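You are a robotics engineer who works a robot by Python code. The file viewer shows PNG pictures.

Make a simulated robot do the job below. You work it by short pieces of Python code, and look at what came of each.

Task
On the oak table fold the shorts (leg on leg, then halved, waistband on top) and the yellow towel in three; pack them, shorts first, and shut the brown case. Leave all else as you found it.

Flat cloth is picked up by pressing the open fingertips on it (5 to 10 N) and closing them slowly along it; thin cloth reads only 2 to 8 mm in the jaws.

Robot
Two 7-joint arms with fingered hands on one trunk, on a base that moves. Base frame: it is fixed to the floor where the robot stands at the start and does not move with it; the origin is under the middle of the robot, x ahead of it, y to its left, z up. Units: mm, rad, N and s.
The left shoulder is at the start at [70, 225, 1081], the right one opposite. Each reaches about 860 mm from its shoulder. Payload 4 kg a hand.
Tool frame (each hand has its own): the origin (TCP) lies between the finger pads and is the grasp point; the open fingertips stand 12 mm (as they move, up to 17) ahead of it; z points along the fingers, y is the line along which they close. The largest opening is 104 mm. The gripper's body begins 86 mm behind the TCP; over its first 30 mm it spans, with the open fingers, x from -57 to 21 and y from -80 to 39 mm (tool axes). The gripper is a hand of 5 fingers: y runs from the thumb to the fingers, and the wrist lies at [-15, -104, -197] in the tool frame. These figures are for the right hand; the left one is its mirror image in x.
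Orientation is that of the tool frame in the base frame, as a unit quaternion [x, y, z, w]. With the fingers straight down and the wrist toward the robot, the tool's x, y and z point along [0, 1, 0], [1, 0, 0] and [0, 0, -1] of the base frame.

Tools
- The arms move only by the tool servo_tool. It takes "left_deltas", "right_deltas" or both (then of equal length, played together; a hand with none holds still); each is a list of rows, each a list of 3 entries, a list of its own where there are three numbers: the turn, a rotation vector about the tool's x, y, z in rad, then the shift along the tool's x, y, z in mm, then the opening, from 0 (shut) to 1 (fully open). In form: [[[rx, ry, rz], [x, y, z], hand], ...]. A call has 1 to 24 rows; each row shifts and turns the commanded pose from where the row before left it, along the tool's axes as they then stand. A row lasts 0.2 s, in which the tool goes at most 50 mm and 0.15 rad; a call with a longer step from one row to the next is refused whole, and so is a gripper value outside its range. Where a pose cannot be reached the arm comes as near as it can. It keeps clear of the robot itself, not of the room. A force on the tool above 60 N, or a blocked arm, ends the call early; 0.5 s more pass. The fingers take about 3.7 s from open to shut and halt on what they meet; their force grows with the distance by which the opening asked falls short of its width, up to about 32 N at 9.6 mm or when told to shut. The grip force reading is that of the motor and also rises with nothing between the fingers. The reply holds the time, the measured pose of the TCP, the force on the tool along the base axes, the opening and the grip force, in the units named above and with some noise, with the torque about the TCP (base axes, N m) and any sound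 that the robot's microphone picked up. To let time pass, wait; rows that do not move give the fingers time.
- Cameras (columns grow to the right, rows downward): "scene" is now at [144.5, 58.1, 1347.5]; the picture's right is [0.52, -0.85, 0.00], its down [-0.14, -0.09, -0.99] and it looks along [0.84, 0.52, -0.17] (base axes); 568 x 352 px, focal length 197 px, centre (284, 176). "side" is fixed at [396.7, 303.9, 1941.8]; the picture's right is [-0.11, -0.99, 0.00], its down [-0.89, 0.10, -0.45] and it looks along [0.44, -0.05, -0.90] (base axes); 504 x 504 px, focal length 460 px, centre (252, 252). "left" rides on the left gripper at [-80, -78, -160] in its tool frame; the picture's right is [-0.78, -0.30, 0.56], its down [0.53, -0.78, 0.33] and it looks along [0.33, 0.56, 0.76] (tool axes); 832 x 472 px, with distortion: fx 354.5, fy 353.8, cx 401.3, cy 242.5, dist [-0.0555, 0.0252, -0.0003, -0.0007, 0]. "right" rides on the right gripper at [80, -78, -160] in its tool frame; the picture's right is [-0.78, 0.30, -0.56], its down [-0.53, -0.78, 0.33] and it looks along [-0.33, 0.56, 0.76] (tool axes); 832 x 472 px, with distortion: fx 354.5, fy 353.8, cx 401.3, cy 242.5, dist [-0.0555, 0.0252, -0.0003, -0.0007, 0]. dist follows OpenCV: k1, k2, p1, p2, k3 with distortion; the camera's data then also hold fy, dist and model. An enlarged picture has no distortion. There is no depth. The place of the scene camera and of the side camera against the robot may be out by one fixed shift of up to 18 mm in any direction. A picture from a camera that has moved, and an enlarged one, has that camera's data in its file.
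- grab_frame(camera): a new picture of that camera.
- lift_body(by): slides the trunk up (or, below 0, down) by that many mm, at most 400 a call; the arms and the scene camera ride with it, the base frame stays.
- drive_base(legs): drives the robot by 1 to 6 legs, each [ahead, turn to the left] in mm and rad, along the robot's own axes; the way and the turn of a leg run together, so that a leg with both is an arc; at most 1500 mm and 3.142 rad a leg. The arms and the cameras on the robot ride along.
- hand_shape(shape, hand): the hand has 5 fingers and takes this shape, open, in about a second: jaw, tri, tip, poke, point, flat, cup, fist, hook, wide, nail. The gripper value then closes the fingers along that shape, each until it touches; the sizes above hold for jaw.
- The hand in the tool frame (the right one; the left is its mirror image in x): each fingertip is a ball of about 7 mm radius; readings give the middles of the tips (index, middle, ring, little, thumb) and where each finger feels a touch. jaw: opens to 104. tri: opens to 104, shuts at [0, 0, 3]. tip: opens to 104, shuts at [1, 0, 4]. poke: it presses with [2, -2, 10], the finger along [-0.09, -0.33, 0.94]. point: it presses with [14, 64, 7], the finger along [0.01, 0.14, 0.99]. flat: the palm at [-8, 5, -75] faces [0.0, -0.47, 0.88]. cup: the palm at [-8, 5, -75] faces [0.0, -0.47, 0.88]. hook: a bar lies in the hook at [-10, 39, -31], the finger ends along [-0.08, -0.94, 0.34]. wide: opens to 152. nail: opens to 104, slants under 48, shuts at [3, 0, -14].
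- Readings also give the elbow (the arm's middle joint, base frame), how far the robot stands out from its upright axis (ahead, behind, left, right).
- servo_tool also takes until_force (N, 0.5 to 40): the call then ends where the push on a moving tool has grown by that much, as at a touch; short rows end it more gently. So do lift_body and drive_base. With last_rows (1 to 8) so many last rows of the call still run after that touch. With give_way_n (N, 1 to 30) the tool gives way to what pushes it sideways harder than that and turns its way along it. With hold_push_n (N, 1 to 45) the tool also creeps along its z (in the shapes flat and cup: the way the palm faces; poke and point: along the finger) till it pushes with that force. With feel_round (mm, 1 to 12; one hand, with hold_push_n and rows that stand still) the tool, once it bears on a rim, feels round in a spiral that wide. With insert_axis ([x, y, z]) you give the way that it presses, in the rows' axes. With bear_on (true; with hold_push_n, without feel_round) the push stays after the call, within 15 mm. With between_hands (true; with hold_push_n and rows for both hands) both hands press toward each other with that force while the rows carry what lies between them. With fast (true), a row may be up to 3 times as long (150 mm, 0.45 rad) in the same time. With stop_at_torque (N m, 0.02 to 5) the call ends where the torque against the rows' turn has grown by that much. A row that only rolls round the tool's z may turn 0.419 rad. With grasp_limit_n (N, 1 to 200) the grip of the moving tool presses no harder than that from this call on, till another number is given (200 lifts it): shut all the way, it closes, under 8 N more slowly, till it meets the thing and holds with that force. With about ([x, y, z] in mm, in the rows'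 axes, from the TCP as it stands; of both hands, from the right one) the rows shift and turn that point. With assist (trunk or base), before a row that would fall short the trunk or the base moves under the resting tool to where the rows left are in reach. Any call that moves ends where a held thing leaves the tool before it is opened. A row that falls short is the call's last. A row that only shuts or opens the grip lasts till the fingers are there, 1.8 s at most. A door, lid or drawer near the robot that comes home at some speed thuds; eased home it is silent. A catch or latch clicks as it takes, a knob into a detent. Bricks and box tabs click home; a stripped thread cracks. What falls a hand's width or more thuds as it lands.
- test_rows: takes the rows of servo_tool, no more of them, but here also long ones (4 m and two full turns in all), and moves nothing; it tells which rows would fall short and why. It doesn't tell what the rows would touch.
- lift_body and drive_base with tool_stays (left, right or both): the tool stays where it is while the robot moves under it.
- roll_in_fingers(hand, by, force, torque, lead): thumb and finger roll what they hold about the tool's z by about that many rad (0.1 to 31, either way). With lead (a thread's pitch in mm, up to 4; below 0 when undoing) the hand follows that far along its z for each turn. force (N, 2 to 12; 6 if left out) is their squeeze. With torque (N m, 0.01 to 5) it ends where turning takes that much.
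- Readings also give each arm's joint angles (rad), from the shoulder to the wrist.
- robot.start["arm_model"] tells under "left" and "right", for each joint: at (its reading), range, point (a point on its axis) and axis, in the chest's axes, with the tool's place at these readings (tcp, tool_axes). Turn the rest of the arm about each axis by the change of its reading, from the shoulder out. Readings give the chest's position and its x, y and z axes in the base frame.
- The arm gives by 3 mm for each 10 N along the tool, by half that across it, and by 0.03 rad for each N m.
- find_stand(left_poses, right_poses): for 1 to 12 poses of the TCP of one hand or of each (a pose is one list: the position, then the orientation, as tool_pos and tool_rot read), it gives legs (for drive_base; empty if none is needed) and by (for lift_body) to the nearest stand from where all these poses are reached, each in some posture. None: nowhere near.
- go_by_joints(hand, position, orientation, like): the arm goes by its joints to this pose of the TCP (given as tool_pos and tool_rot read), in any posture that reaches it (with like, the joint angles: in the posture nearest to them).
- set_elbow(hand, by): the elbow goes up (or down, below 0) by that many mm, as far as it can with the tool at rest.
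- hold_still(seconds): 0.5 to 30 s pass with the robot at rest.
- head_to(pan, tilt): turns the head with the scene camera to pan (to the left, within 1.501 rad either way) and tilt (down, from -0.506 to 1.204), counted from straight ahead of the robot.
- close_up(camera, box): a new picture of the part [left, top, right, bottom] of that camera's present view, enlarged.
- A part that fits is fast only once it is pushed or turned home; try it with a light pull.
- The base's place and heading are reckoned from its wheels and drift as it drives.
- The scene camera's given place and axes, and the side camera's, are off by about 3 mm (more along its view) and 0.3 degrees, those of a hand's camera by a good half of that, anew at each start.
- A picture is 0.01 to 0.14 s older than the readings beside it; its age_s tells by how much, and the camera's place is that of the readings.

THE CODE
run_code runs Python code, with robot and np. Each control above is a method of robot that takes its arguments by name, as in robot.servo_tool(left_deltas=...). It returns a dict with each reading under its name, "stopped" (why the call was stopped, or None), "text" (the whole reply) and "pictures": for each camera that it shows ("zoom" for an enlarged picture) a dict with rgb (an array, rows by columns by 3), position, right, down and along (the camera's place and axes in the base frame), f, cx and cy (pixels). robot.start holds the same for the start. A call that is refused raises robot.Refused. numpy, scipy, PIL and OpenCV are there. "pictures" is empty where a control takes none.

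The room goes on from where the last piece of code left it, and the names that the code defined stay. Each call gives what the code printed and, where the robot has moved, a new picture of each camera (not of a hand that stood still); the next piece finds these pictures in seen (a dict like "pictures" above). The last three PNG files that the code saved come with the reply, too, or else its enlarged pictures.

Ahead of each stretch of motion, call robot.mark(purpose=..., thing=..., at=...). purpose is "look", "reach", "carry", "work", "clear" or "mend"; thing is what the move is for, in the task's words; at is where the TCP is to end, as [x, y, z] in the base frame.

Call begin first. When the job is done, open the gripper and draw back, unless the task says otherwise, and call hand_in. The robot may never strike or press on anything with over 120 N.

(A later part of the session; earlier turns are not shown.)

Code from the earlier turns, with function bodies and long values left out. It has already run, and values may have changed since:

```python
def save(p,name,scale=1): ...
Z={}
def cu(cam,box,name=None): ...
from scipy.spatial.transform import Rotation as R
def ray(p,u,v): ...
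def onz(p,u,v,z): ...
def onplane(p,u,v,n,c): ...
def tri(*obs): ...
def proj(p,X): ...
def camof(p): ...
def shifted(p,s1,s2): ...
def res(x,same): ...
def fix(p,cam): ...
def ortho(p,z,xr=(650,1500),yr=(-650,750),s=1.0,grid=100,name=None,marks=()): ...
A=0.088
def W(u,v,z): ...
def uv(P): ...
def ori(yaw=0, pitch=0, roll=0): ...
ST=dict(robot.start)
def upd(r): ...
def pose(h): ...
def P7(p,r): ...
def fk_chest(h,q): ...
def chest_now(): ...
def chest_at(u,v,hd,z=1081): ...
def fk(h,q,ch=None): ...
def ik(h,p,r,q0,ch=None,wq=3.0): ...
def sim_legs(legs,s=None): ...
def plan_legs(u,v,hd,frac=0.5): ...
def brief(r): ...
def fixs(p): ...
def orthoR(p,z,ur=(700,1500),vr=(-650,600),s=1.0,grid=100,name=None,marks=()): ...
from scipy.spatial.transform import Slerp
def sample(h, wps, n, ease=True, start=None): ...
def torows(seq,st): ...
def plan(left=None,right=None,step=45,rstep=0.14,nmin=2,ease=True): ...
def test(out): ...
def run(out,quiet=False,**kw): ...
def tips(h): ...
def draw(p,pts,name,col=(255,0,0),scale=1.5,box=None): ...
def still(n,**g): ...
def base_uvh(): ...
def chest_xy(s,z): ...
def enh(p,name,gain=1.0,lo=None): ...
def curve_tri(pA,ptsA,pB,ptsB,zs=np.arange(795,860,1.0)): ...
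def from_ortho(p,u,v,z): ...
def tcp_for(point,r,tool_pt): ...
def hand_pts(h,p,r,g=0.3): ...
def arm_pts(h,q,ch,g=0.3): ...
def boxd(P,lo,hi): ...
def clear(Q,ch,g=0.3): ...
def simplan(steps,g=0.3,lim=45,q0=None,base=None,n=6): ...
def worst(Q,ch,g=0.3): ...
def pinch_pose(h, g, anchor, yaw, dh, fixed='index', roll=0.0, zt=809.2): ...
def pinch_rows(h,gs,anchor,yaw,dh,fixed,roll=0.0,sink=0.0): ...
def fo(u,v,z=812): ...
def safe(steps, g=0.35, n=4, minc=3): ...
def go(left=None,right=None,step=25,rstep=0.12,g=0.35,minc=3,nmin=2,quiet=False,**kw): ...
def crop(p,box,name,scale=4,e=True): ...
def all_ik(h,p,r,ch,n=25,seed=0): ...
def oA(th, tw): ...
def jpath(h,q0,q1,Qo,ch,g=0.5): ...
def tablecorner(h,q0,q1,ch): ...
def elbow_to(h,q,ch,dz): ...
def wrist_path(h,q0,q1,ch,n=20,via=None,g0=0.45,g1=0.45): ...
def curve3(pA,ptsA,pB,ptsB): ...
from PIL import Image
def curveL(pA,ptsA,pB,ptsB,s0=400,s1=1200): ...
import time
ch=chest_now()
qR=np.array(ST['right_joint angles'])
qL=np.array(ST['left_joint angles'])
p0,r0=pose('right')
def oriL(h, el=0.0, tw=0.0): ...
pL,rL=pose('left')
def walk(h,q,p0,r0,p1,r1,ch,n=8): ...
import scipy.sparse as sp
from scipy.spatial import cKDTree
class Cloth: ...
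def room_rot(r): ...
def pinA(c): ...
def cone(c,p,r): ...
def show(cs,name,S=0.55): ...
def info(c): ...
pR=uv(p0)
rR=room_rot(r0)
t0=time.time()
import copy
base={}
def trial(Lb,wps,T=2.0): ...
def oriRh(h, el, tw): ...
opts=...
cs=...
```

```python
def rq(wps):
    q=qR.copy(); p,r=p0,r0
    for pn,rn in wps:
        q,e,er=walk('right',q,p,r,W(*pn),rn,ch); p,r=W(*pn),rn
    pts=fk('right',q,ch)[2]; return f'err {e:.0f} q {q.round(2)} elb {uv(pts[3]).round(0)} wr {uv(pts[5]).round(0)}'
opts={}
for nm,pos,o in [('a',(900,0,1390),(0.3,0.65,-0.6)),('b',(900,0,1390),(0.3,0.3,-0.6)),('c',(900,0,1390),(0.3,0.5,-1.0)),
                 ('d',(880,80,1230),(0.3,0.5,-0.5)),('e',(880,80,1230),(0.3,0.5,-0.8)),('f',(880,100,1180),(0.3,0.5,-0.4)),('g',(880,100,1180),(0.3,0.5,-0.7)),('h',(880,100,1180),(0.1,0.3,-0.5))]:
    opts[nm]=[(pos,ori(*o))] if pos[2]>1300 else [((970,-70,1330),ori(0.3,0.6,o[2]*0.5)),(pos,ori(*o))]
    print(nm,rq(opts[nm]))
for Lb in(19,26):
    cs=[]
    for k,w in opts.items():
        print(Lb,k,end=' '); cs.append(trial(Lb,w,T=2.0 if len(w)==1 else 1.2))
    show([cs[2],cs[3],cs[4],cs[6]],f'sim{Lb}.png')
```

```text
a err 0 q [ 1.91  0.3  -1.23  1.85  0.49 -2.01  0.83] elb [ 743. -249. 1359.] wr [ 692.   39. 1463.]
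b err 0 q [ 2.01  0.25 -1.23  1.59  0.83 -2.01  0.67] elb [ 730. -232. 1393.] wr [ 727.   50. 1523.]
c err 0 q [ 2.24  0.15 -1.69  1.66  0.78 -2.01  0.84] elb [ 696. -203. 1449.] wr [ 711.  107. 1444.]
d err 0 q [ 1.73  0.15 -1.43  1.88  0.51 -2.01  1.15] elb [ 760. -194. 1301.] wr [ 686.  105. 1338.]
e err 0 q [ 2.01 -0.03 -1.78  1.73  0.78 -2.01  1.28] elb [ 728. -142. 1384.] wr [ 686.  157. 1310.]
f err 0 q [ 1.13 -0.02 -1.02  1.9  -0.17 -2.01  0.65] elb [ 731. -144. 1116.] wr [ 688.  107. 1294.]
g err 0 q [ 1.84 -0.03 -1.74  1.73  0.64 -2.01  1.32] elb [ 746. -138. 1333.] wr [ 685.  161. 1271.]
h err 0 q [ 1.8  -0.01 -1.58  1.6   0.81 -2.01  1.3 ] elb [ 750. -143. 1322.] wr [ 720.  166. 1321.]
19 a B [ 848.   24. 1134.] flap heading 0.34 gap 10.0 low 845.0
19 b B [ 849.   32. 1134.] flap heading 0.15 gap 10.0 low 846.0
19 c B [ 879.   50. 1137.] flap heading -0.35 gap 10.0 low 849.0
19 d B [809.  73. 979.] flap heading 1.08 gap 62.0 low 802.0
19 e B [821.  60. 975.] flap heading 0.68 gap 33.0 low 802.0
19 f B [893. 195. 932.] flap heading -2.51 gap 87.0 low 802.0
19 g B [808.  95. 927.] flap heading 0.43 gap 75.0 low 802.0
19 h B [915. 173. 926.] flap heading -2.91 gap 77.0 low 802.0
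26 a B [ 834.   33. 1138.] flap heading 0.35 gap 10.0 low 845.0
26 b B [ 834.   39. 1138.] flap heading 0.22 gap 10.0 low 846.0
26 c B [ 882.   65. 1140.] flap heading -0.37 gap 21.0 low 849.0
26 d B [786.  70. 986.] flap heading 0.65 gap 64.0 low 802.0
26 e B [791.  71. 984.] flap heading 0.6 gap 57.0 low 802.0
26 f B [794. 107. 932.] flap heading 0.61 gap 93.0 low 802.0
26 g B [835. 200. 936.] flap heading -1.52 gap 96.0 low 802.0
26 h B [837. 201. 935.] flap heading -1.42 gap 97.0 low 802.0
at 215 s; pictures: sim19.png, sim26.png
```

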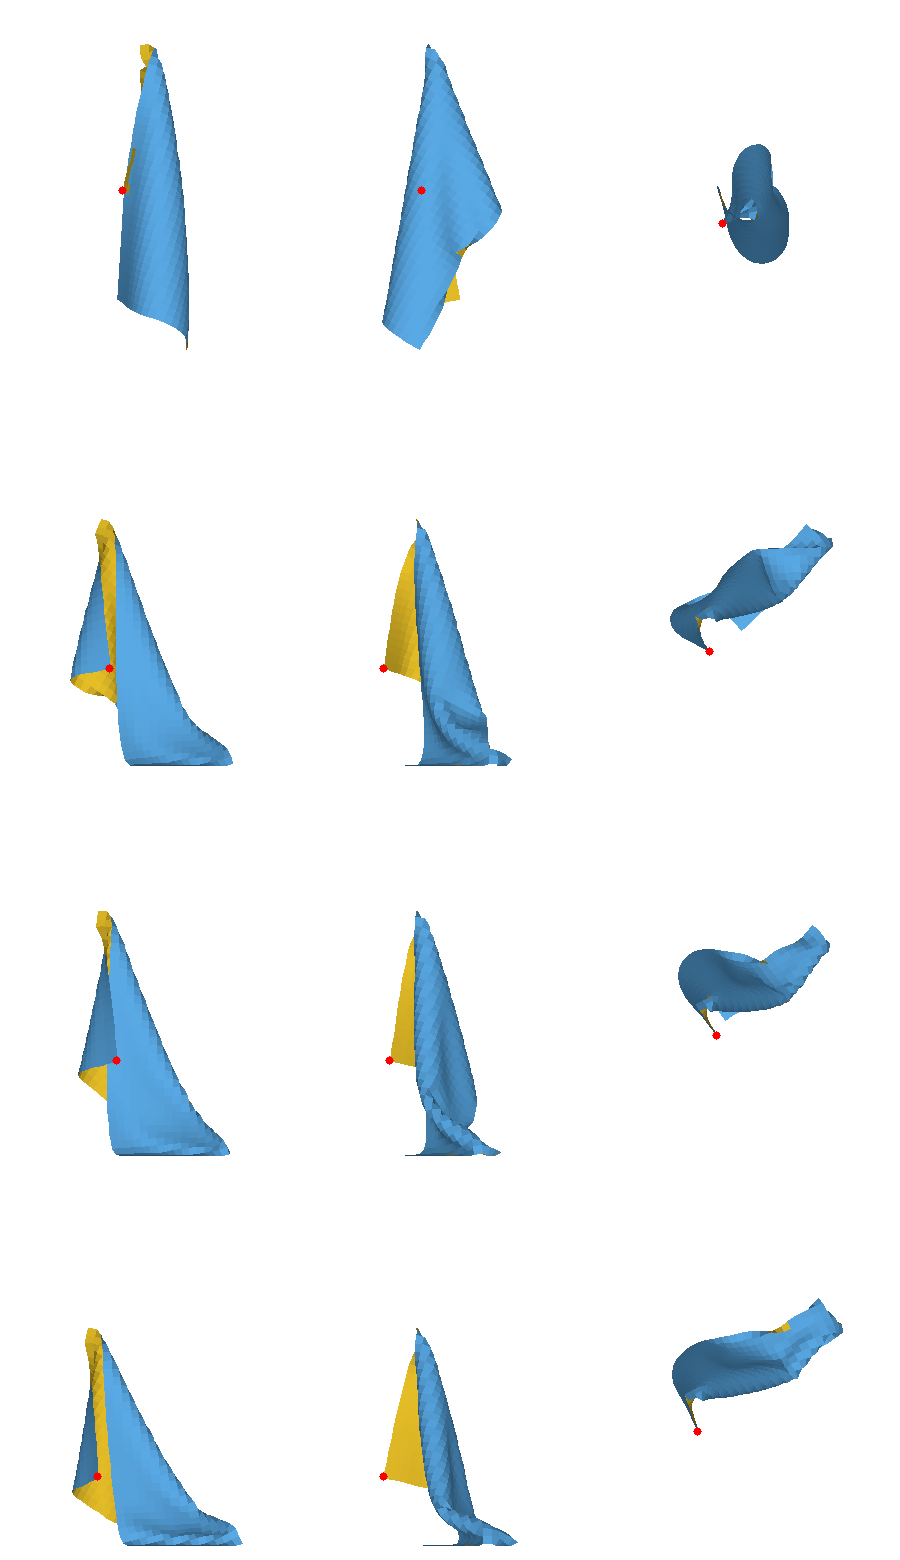

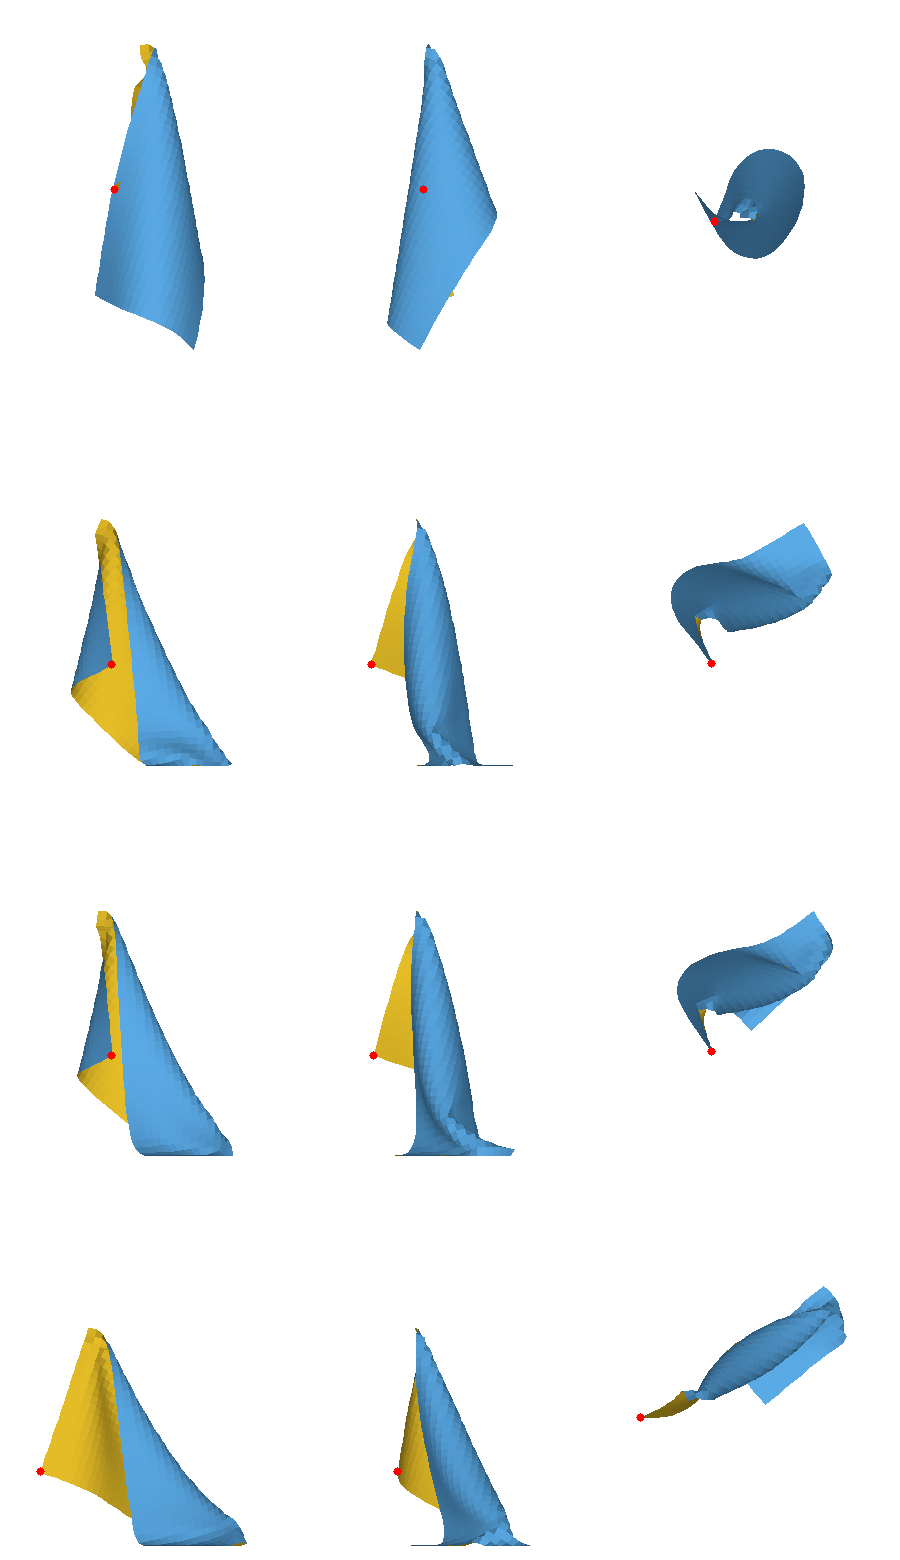

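```python
for cz in(1248,1160):
  chz=chest_at(*base_uvh(),cz)
  print('chest',cz)
  for pos in[(930,80,1180),(980,60,1180)]:
    for o in[(0.35,0.6,-0.35),(0.5,0.9,-0.35),(0.35,0.9,-0.3),(0.5,1.1,-0.4)]:
        q,e,er=walk('right',qR.copy(),p0+[0,0,cz-1248],r0,W(*pos),ori(*o),chz); pts=fk('right',q,chz)[2]
        print(pos,o,round(e),q.round(2),uv(pts[3]).round(0),uv(pts[5]).round(0))
  for pos in[(720,170,950),(860,100,935),(900,70,935)]:
    for h,tw in[(0,0),(0.3,0),(0.3,0.3),(0.5,0.3)]:
        q,e,er=walk('left',qL.copy(),pL+[0,0,cz-1248],rL,W(*pos),oriL(h,0,tw),chz); pts=fk('left',q,chz)[2]
        print('  L',pos,h,tw,round(e),q.round(2),uv(pts[3]).round(0),uv(pts[5]).round(0))
print(oriL(0,0,0.3).as_matrix().round(2))
```

```text
chest 1248
(930, 80, 1180) (0.35, 0.6, -0.35) 0 [ 1.15  0.17 -1.04  1.92 -0.06 -1.76  0.76] [ 740. -206. 1124.] [ 730.   64. 1278.]
(930, 80, 1180) (0.5, 0.9, -0.35) 0 [ 0.91  0.27 -1.    2.06 -0.37 -1.39  0.78] [ 702. -243. 1058.] [ 716.   24. 1216.]
(930, 80, 1180) (0.35, 0.9, -0.3) 0 [ 0.97  0.22 -1.07  2.01 -0.42 -1.53  0.86] [ 712. -226. 1071.] [ 712.   47. 1218.]
(930, 80, 1180) (0.5, 1.1, -0.4) 0 [ 0.81  0.26 -1.04  2.03 -0.69 -1.27  0.92] [ 681. -243. 1032.] [ 712.   32. 1172.]
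(980, 60, 1180) (0.35, 0.6, -0.35) 0 [ 1.13  0.21 -0.97  1.81 -0.04 -1.6   0.7 ] [ 738. -220. 1120.] [ 780.   44. 1278.]
(980, 60, 1180) (0.5, 0.9, -0.35) 0 [ 0.89  0.29 -0.88  1.94 -0.31 -1.22  0.73] [ 698. -252. 1055.] [ 766.    4. 1216.]
(980, 60, 1180) (0.35, 0.9, -0.3) 0 [ 0.94  0.25 -0.95  1.91 -0.39 -1.36  0.83] [ 708. -238. 1066.] [ 762.   27. 1218.]
(980, 60, 1180) (0.5, 1.1, -0.4) 0 [ 0.78  0.27 -0.9   1.92 -0.65 -1.09  0.9 ] [ 676. -249. 1027.] [ 762.   12. 1172.]
  L (720, 170, 950) 0 0 0 [-0.69 -0.4  -0.37  1.97  0.82  0.7   0.26] [ 220.   86. 1004.] [523.  66. 935.]
  L (720, 170, 950) 0.3 0 0 [-0.51 -0.4  -0.49  1.8   0.97  1.17  0.09] [265.  89. 978.] [562.  12. 935.]
  L (720, 170, 950) 0.3 0.3 0 [-0.51 -0.4  -0.42  1.73  0.75  1.17  0.03] [266.  91. 977.] [560.  21. 905.]
  L (720, 170, 950) 0.5 0.3 0 [-0.28 -0.26 -0.62  1.6  -2.12 -1.6   2.95] [320. 137. 940.] [593.  -8. 905.]
  L (860, 100, 935) 0 0 8 [ 0.05 -0.13 -0.78  1.54 -1.58 -1.3   3.  ] [416. 189. 924.] [661.  -2. 935.]
  L (860, 100, 935) 0.3 0 17 [ 0.19 -0.25 -0.82  1.34 -1.57 -1.66  3.  ] [463. 156. 940.] [695. -51. 945.]
  L (860, 100, 935) 0.3 0.3 0 [ 0.18 -0.29 -0.75  1.13 -1.83 -1.62  3.  ] [462. 143. 944.] [700. -49. 890.]
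  L (860, 100, 935) 0.5 0.3 4 [ 0.37 -0.32 -0.9   0.92 -1.59 -1.93  3.  ] [517. 138. 966.] [730. -76. 895.]
  L (900, 70, 935) 0 0 12 [ 0.15 -0.24 -0.75  1.38 -1.57 -1.29  3.  ] [452. 160. 936.] [698. -29. 942.]
  L (900, 70, 935) 0.3 0 25 [ 0.28 -0.35 -0.77  1.18 -1.57 -1.62  3.  ] [492. 128. 959.] [728. -74. 956.]
  L (900, 70, 935) 0.3 0.3 8 [ 0.39 -0.31 -0.92  0.94 -1.58 -1.74  3.  ] [522. 142. 967.] [734. -76. 901.]
  L (900, 70, 935) 0.5 0.3 20 [ 0.48 -0.4  -0.9   0.77 -1.52 -1.91  3.  ] [545. 118. 990.] [756. -96. 911.]
chest 1160
(930, 80, 1180) (0.35, 0.6, -0.35) 0 [ 1.36  0.12 -0.96  1.85  0.1  -1.84  0.7 ] [ 759. -190. 1101.] [ 730.   64. 1278.]
(930, 80, 1180) (0.5, 0.9, -0.35) 0 [ 1.14  0.23 -0.94  2.05 -0.16 -1.52  0.71] [ 739. -226. 1034.] [ 716.   24. 1216.]
(930, 80, 1180) (0.35, 0.9, -0.3) 0 [ 1.19  0.18 -1.    2.   -0.23 -1.65  0.79] [ 745. -210. 1048.] [ 712.   47. 1218.]
(930, 80, 1180) (0.5, 1.1, -0.4) 0 [ 1.03  0.23 -0.99  2.06 -0.47 -1.41  0.81] [ 724. -228. 1003.] [ 712.   32. 1172.]
(980, 60, 1180) (0.35, 0.6, -0.35) 0 [ 1.33  0.17 -0.9   1.75  0.1  -1.69  0.63] [ 758. -206. 1094.] [ 780.   44. 1278.]
(980, 60, 1180) (0.5, 0.9, -0.35) 0 [ 1.1   0.26 -0.84  1.93 -0.13 -1.35  0.66] [ 734. -239. 1026.] [ 766.    4. 1216.]
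(980, 60, 1180) (0.35, 0.9, -0.3) 0 [ 1.15  0.22 -0.91  1.9  -0.2  -1.48  0.75] [ 741. -225. 1039.] [ 762.   27. 1218.]
(980, 60, 1180) (0.5, 1.1, -0.4) 0 [ 0.99  0.26 -0.88  1.95 -0.43 -1.23  0.78] [ 718. -239.  995.] [ 762.   12. 1172.]
  L (720, 170, 950) 0 0 0 [-0.72 -0.4  -0.54  2.22  1.05  0.67 -0.15] [213.  82. 923.] [523.  66. 935.]
  L (720, 170, 950) 0.3 0 0 [-0.51 -0.4  -0.64  2.04  1.04  1.16 -0.21] [264.  87. 892.] [562.  12. 935.]
  L (720, 170, 950) 0.3 0.3 0 [-0.42 -0.23 -0.68  1.99 -2.14 -1.27  2.75] [276. 140. 863.] [560.  21. 905.]
  L (720, 170, 950) 0.5 0.3 0 [-0.33 -0.33 -0.67  1.85 -2.2  -1.47  2.72] [310. 114. 864.] [593.  -8. 905.]
  L (860, 100, 935) 0 0 0 [-0.12 -0.4  -0.56  1.73 -1.82 -1.    2.84] [377. 102. 861.] [663.  -4. 920.]
  L (860, 100, 935) 0.3 0 0 [ 0.12 -0.4  -0.68  1.47 -1.79 -1.51  2.9 ] [446. 109. 865.] [702. -58. 920.]
  L (860, 100, 935) 0.3 0.3 0 [ 0.07 -0.4  -0.62  1.42 -2.01 -1.42  2.77] [433. 108. 863.] [700. -49. 890.]
  L (860, 100, 935) 0.5 0.3 0 [ 0.26 -0.4  -0.71  1.22 -1.89 -1.76  2.75] [488. 113. 876.] [733. -78. 890.]
  L (900, 70, 935) 0 0 0 [ 0.07 -0.4  -0.61  1.53 -1.74 -1.13  2.87] [433. 108. 863.] [703. -34. 920.]
  L (900, 70, 935) 0.3 0 0 [ 0.35 -0.4  -0.77  1.23 -1.62 -1.66  2.96] [510. 115. 884.] [742. -88. 920.]
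  L (900, 70, 935) 0.3 0.3 0 [ 0.3  -0.4  -0.72  1.18 -1.84 -1.57  2.8 ] [497. 114. 879.] [740. -79. 890.]
  L (900, 70, 935) 0.5 0.3 0 [ 0.56 -0.4  -0.92  0.92 -1.53 -1.96  2.84] [563. 120. 914.] [ 772. -108.  890.]
[[-0.03 -0.08  1.  ]
 [ 0.29  0.95  0.09]
 [-0.96  0.3  -0.  ]]
at 215 s; pictures: none, as the robot has not moved
```

```python
wR=[((1020,-85,1335),ori(0.33,0.65,-0.1)),((990,-20,1235),ori(0.35,0.62,-0.3)),((930,90,1165),ori(0.35,0.6,-0.35))]
cs=[]
for Lb in(19,26): cs.append(trial(Lb,wR,T=0.9))
show(cs,'sim.png')
wr=[(W(*p),r,0) for p,r in wR]
wl=[(W(665,215,800),Slerp([0,1],R.concatenate([rL,oriL(-0.35,-0.15,0.15)]))(0.35),0.65),(W(675,225,900),Slerp([0,1],R.concatenate([rL,oriL(-0.35,-0.15,0.15)]))(0.75),0.7),(W(730,200,950),oriL(-0.35,-0.15,0.15),0.75)]
print(safe([('servo',{'left':wl,'right':wr})],g=0.7))
o=plan(left=wl,right=wr,step=25,rstep=0.12); print(len(o['left'])); t=test(o)
```

```text
B [940. 190. 919.] flap heading -2.35 gap 89.0 low 802.0
B [820. 115. 928.] flap heading 0.24 gap 99.0 low 802.0
servo base [ 337.3   10.2 1247.5] 0.122 near: {'l:table': 22}
    left tcp [730. 200. 950.] elb [ 213.   91. 1004.] wr [508. 174. 949.] err 0.0 q [-0.71 -0.4  -0.07  2.18 -0.42  0.09  1.43]
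    right tcp [ 930.   90. 1165.] elb [ 727. -188. 1096.] wr [ 730.   74. 1263.] err 0.0 q [ 1.06  0.11 -1.    1.89 -0.17 -1.73  0.69]
True
19
TEST 19 rows: every row is in reach
left fingertips at the last pose, as now bent (base frame): [[724.0, 297.0, 961.0], [723.0, 300.0, 944.0], [717.0, 305.0, 929.0], [705.0, 313.0, 916.0], [702.0, 225.0, 944.0]]
right fingertips at the last pose, as now bent (base frame): [[918.0, 180.0, 1160.0], [925.0, 164.0, 1164.0], [879.0, 153.0, 1221.0], [877.0, 141.0, 1227.0], [915.0, 168.0, 1159.0]]
at 218 s; pictures: scene, side, sim.png
```

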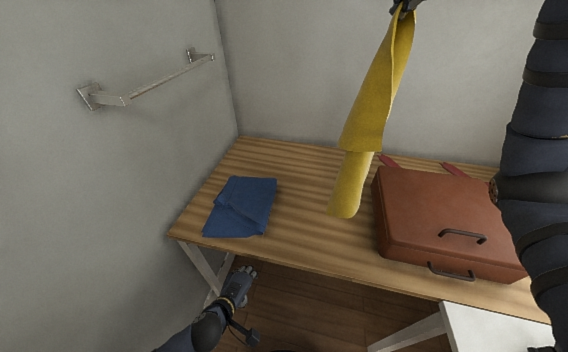

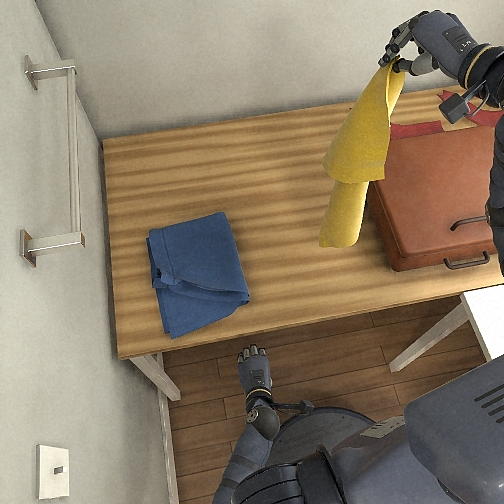

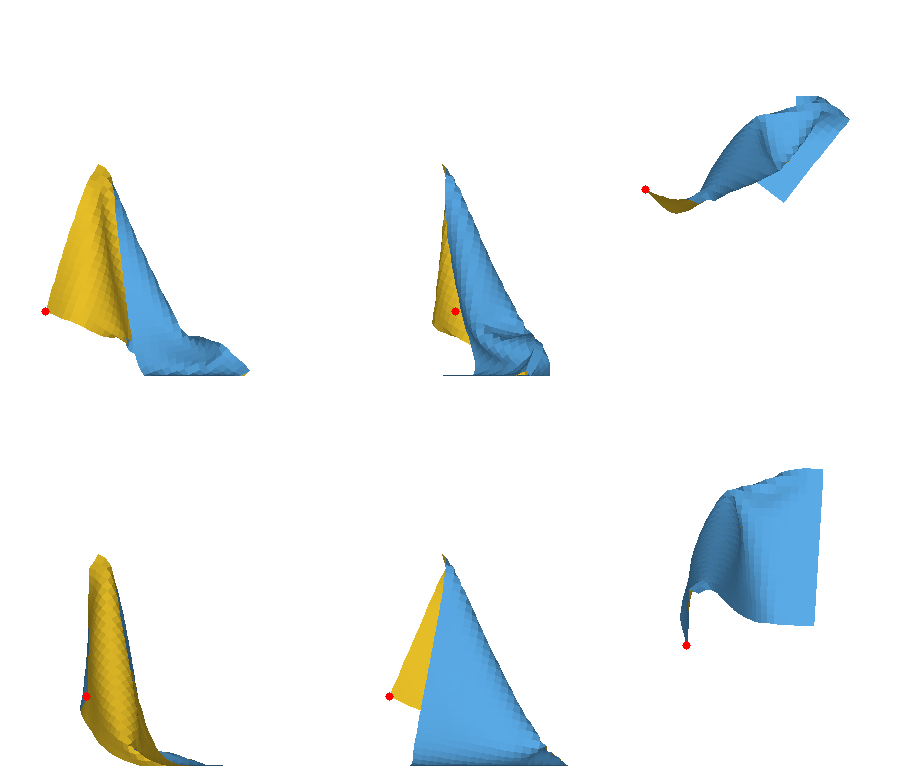

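```python
rF=oriL(-0.45,-0.25,0.15); sl=Slerp([0,1],R.concatenate([rL,rF]))
wl=[(W(665,210,800),sl(0.3),0.65),(W(685,225,895),sl(0.7),0.7),(W(745,220,950),rF,0.75)]
robot.mark(purpose='reach',thing='free corner of the yellow towel',at=[float(x) for x in W(745,220,950)])
r=go(left=wl,right=wr,step=22,rstep=0.11,g=0.7)
```

```text
servo base [ 337.3   10.2 1247.5] 0.122 near: {'l:table': 22}
    left tcp [745. 220. 950.] elb [215. 172. 970.] wr [522. 215. 969.] err 0.0 q [-0.61 -0.15 -0.08  2.24 -0.4  -0.18  1.54]
    right tcp [ 930.   90. 1165.] elb [ 727. -188. 1096.] wr [ 730.   74. 1263.] err 0.0 q [ 1.06  0.11 -1.    1.89 -0.17 -1.73  0.69]
t 222.6 stopped None | base [335.1, 39.8, 0.21] chest z 1247.3 | sounds []
  left uvz [744.4 219.8 949.7] F [0.6, 0.6, 1.9] w 76.8 gf 0.0 elbow [212.  184.1 967. ] q [-0.609, -0.099, -0.099, 2.244, -0.565, -0.199, 1.73] []
  right uvz [ 929.6   90.4 1164.6] F [0.6, 0.3, 2.1] w 0.0 gf 32.0 elbow [ 726.5 -185.6 1094. ] q [1.054, 0.099, -0.993, 1.89, -0.18, -1.731, 0.688] []
   ["left joints allow a turn about the tool's z of: [4.712, -0.349]", "right joints allow a turn about the tool's z of: [0.873, -4.014]"]
at 223 s; pictures: scene, right, left, side
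```

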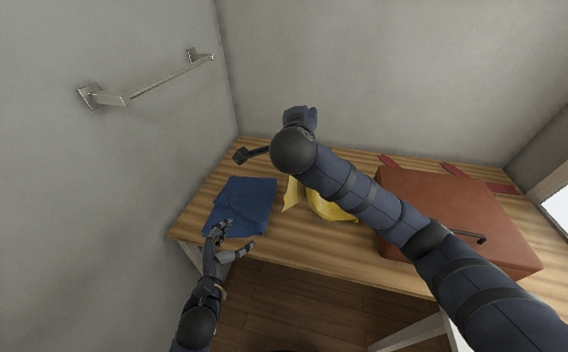

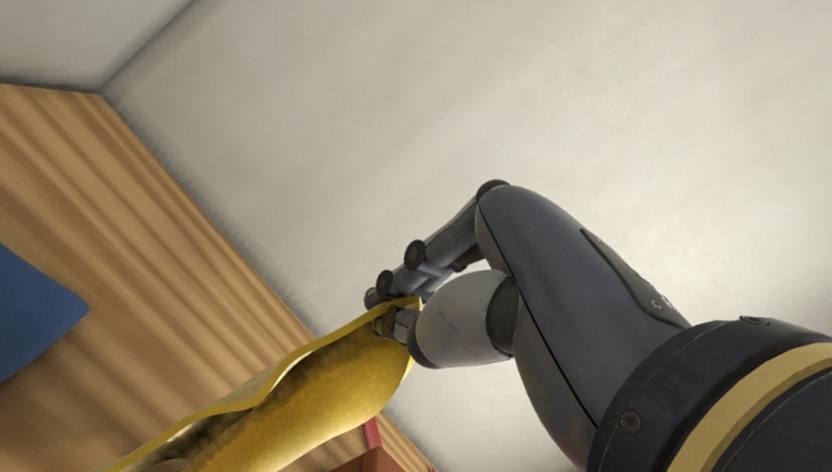

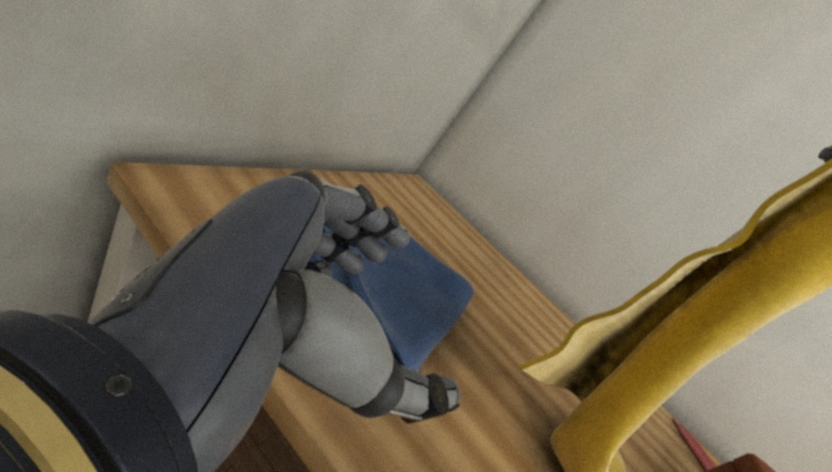

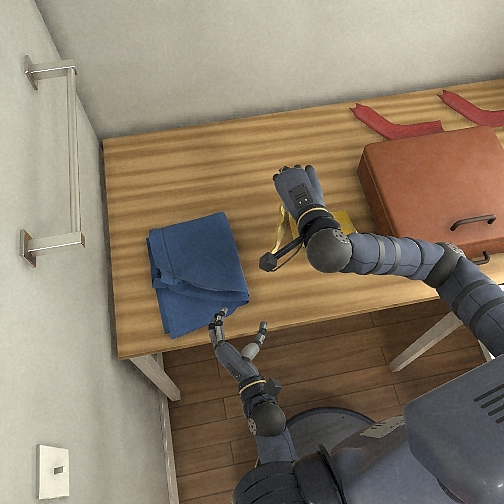

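```python
a=cu('scene',[260,160,370,235],'b1')
b=cu('side',[245,190,325,280],'b2')
c=cu('left',[470,250,750,470],'b3')
```

```text
at 225 s; pictures: b1.png, b2.png, b3.png
```

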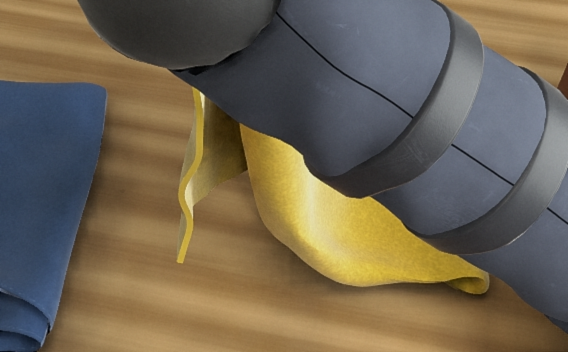

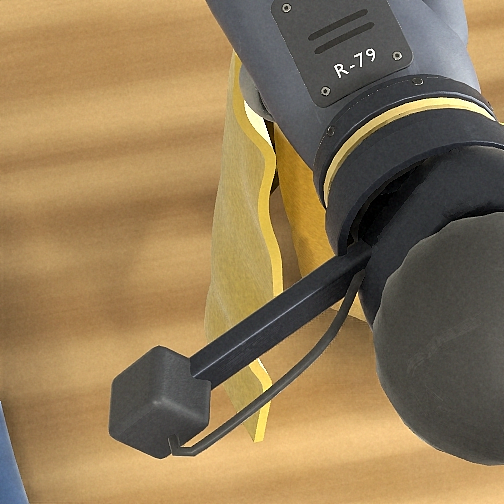

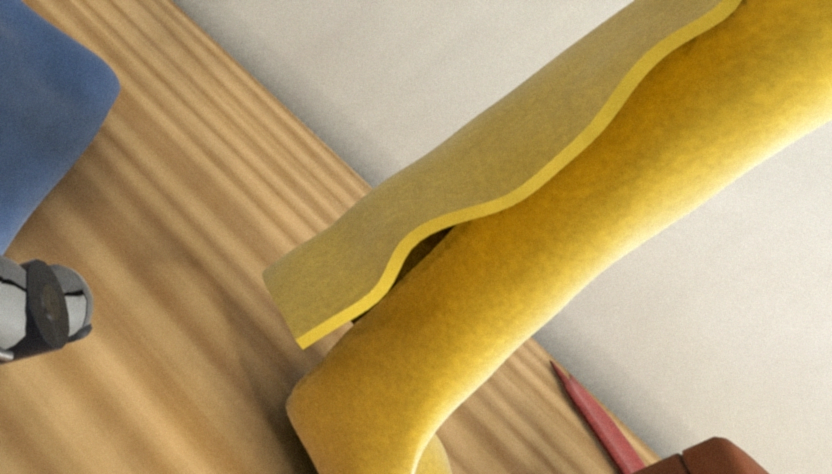

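```python
a=cu('scene',[260,160,370,235],'b1')
b=cu('side',[245,190,325,280],'b2')
c=cu('left',[470,250,750,470],'b3')
```

```text
at 225 s; pictures: b1.png, b2.png, b3.png
```

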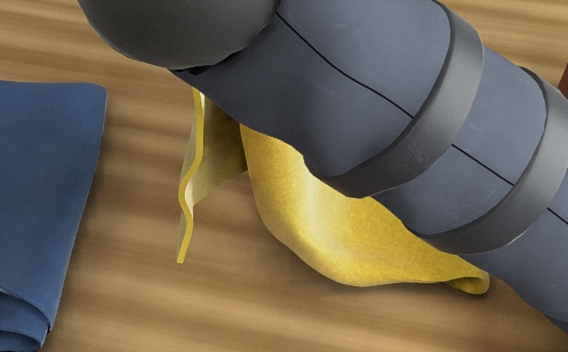

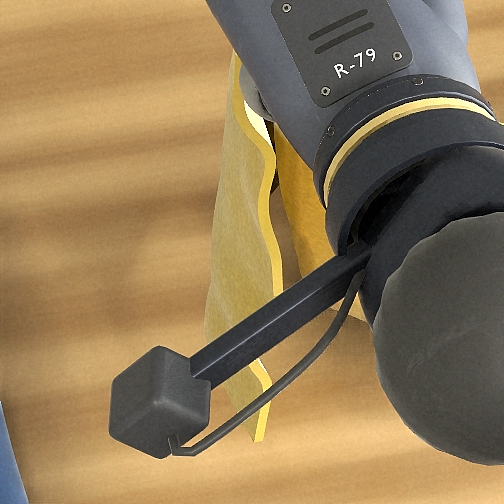

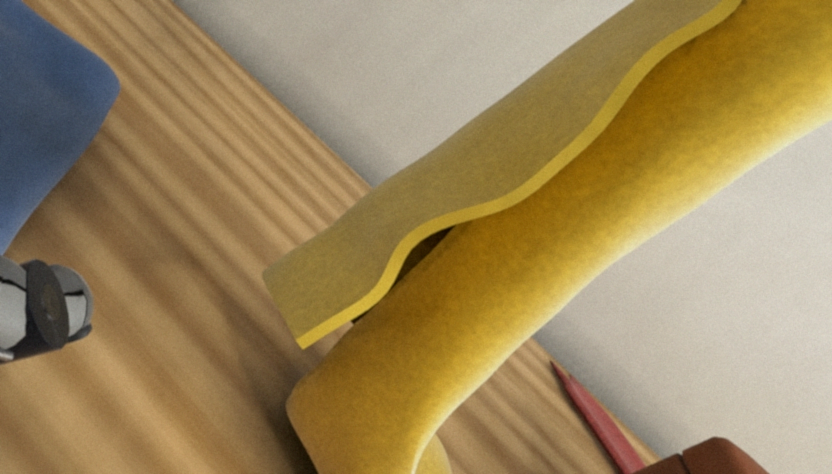

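```python
pa=fixs(Z['b1']); pb=fix(Z['b2'],'side'); pc=Z['b3']
for nm,obs in [('B all',[(pa,180,263),(pb,259,441),(pc,301,345)]),('B scene+left',[(pa,180,263),(pc,301,345)]),('B side+left',[(pb,259,441),(pc,301,345)]),
               ('kink1',[(pa,190,222),(pb,269,388),(pc,374,297)]),('kink2',[(pa,181,192),(pc,410,241)]),('kink3',[(pa,199,152),(pb,279,280),(pc,513,197)])]:
    X,e=tri(*obs); print(nm,uv(X),e)
print(curveL(pc,[(285,315),(272,292),(263,274)],pa,[(178,262),(182,235),(195,205),(215,185),(248,170)],250,600))
print(curveL(pc,[(288,405),(300,385),(330,352)],pa,[(240,125),(248,172),(265,225),(300,258),(335,280)],250,600))
print(uv(pc['position']))
```

```text
B all [862.   89.4 908.6] [3.1, 3.8, 0.9]
B scene+left [864.6  87.2 907.5] [0.7, 0.7]
B side+left [858.7  92.  911.4] [1.6, 1.6]
kink1 [872.8  85.2 939.7] [3.2, 3.6, 0.6]
kink2 [880.8  90.6 962.7] [0.3, 0.3]
kink3 [889.9  81.7 997.2] [1.6, 2.5, 1.8]
[([890.7, 90.3, 899.0], 0.2), ([1006.4, 63.0, 845.3], 0.0), ([979.9, 81.3, 862.1], 4.7)]
[([970.1, 25.4, 822.6], 0.2), ([963.0, 33.6, 840.4], 0.1), ([958.9, 40.7, 868.2], 0.0)]
[ 580.7  200.3 1054.8]
at 225 s; pictures: none, as the robot has not moved
```

```python
rG=oriL(-0.2,-0.15,0.2); zG=room_rot(rG).apply([0,0,1]); G=np.array([888,90,920.])
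wl=[(W(*(G-zG*85+[0,8,0])),oriL(-0.27,-0.18,0.2),0.62),(W(*(G-zG*40)),rG,0.55),(W(*G),rG,0.45)]
robot.mark(purpose='reach',thing='free corner of the yellow towel',at=[float(x) for x in W(*G)])
r=go(left=wl,step=22,rstep=0.11,g=0.6)
if r: c=cu('left',[300,170,600,400],'b3')
```

```text
servo base [ 337.3   10.2 1247.3] 0.122 near: {}
    left tcp [888.  90. 920.] elb [376. 122. 940.] wr [672.  32. 914.] err 0.6 q [-0.12 -0.35 -0.4   1.53 -1.96 -0.7   2.92]
    right tcp [ 930.   91. 1165.] elb [ 726. -185. 1094.] wr [ 729.   76. 1263.] err 0 q [ 1.05  0.1  -0.99  1.89 -0.18 -1.73  0.69]
t 229.0 stopped None | base [335.1, 39.8, 0.21] chest z 1247.4 | sounds []
  left uvz [888.1  90.3 920.1] F [-0.1, 0.8, 3.0] w 46.6 gf 0.1 elbow [429.7 228.1 921. ] q [0.11, -0.01, -0.808, 1.529, -1.478, -1.112, 2.845] []
  right uvz [ 929.6   89.8 1165.3] F [1.5, 0.7, 2.9] w 0.0 gf 31.7 elbow [ 726.4 -186.6 1094. ] q [1.054, 0.099, -0.991, 1.89, -0.178, -1.73, 0.686] []
   ["left joints allow a turn about the tool's z of: [6.283, -0.524]"]
at 229 s; pictures: scene, left, side, b3.png
```

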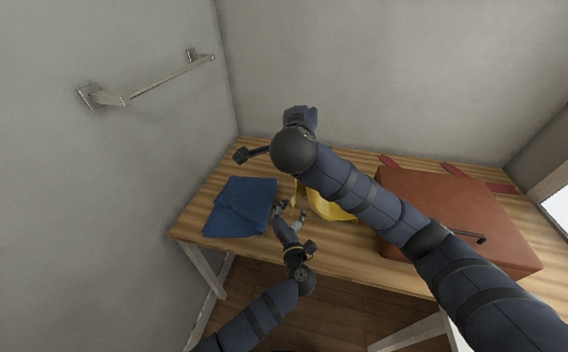

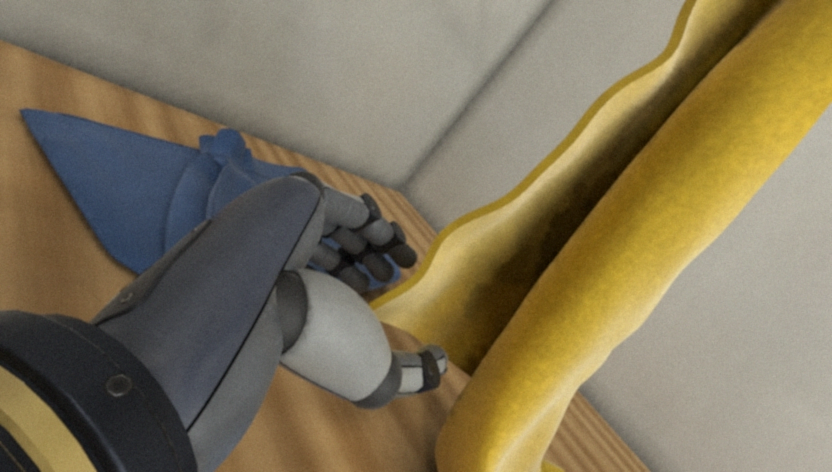

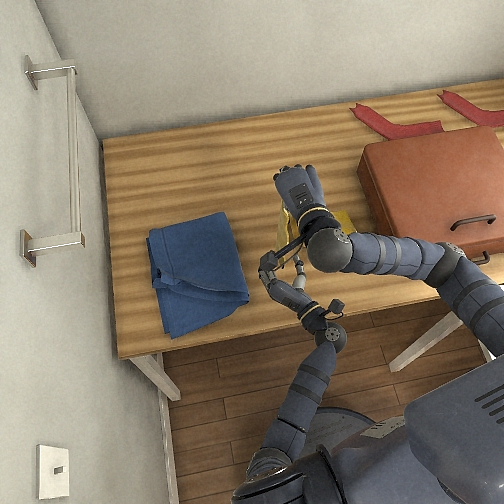

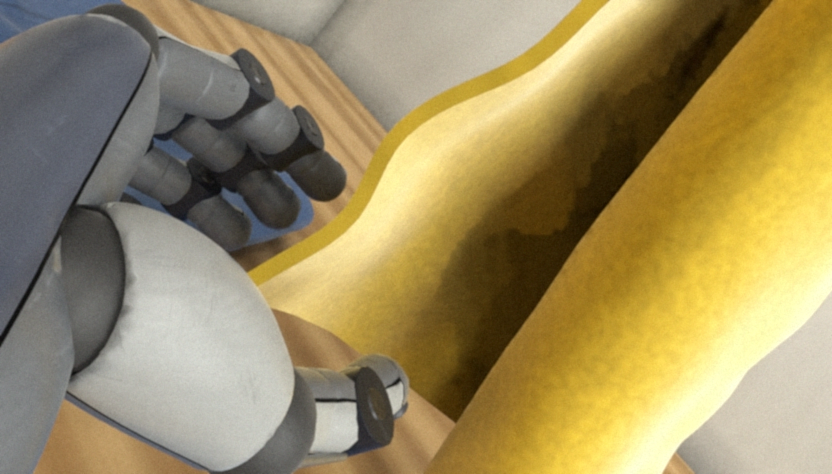

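```python
pc=Z['b3']; p,r=pose('left')
for nm,t in[('tcp',[0,0,0]),('idx',[-6,0,4]),('mid',[11,0,4]),('ring',[27,0,0])]: print(nm,proj(pc,p+r.apply(t))[0].round(0))
# flap plane through B, heading 0.1
B=W(863,88,908); n=np.cross(W(0.95,0.08,-0.3)-W(0,0,0),W(0.3,-0.02,0.95)-W(0,0,0)); n/=np.linalg.norm(n)
print('B proj',proj(pc,B)[0].round(0))
for px in[(255,272),(300,250),(350,212),(272,306),(330,333),(410,388),(455,420)]:
    o,d=ray(pc,*px); X=o+d*((B-o)@n)/(d@n); print(px,'tool',r.inv().apply(X-p).round(0))
```

```text
tcp [330. 282.]
idx [355. 274.]
mid [307. 303.]
ring [255. 327.]
B proj [250. 328.]
(255, 272) tool [ -9. -13. -49.]
(300, 250) tool [-16. -10. -40.]
(350, 212) tool [-28.  -6. -36.]
(272, 306) tool [  5.  -9. -24.]
(330, 333) tool [30.  6. 47.]
(410, 388) tool [215. 106. 523.]
(455, 420) tool [-2075. -1118. -5333.]
at 229 s; pictures: none, as the robot has not moved
```

```python
a=cu('scene',[262,180,330,235],'b1'); c=cu('left',[300,170,600,400],'b3')
pa=fixs(a); print(proj(pa,W(863,88,908))[0],proj(pa,p)[0],[proj(pa,t)[0].round(0) for t in tips('left')])
```

```text
[260.848 231.264] [266.447 177.021] [array([220., 138.]), array([212., 158.]), array([200., 182.]), array([180., 212.]), array([322., 201.])]
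at 229 s; pictures: b1.png, b3.png
```

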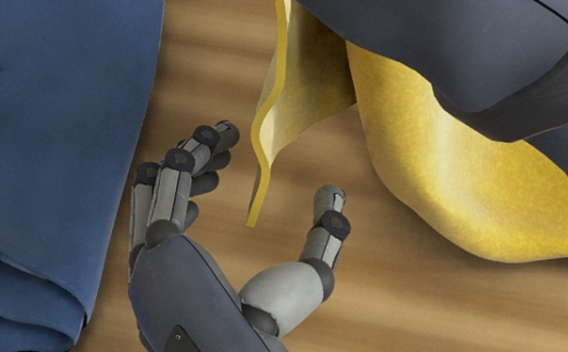

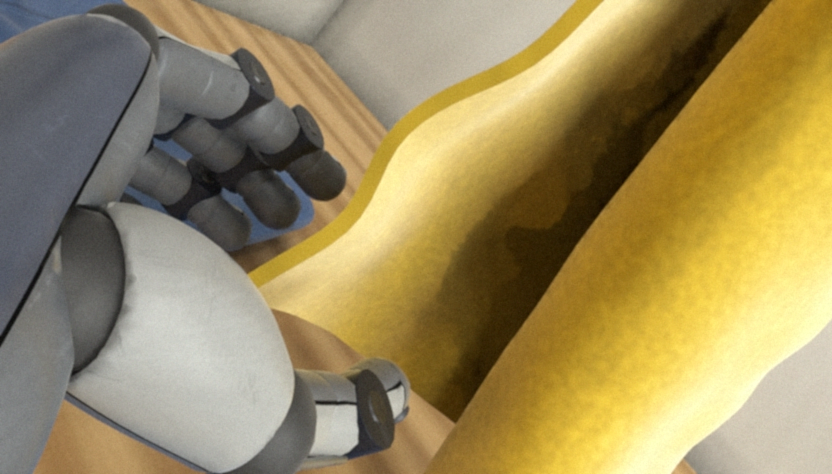

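```python
robot.mark(purpose='reach',thing='free corner of the yellow towel',at=[float(x) for x in p+r.apply([0,6,0])])
rows=[[[0,0,0],[0,1.5,0],g] for g in(0.38,0.31,0.24,0.17)]+[[[0,0,0],[0,0,0],0.0]]+[[[0,0,0],[0,0,0],0.0]]*2
rr=run({'left':rows})
print(ST['left_fingertips'],ST.get('left_touch'))
a=cu('scene',[262,180,330,235],'b1'); c=cu('left',[300,170,600,400],'b3')
```

```text
t 232.1 stopped None | base [335.1, 39.8, 0.21] chest z 1247.4 | sounds []
  left uvz [889.5  95.8 920.9] F [2.1, -0.7, 2.8] w 0.0 gf 32.4 elbow [430.  231.1 921. ] q [0.11, -0.002, -0.799, 1.539, -1.47, -1.103, 2.84] []
  right uvz [ 930.1   90.1 1164.7] F [1.5, 0.6, 2.7] w 0.0 gf 31.9 elbow [ 726.4 -186.6 1094. ] q [1.054, 0.099, -0.991, 1.89, -0.18, -1.73, 0.686] []
   ["left joints allow a turn about the tool's z of: [6.283, -0.524]"]
[[-7.0, 4.1, 5.4], [10.1, 1.1, 4.3], [26.5, -1.0, 1.1], [43.2, 1.9, -13.0], [-0.7, -6.8, 3.2]] [[-9.9, 12.2, 12.0], None, None, None, None]
at 232 s; pictures: scene, left, side, b1.png, b3.png
```

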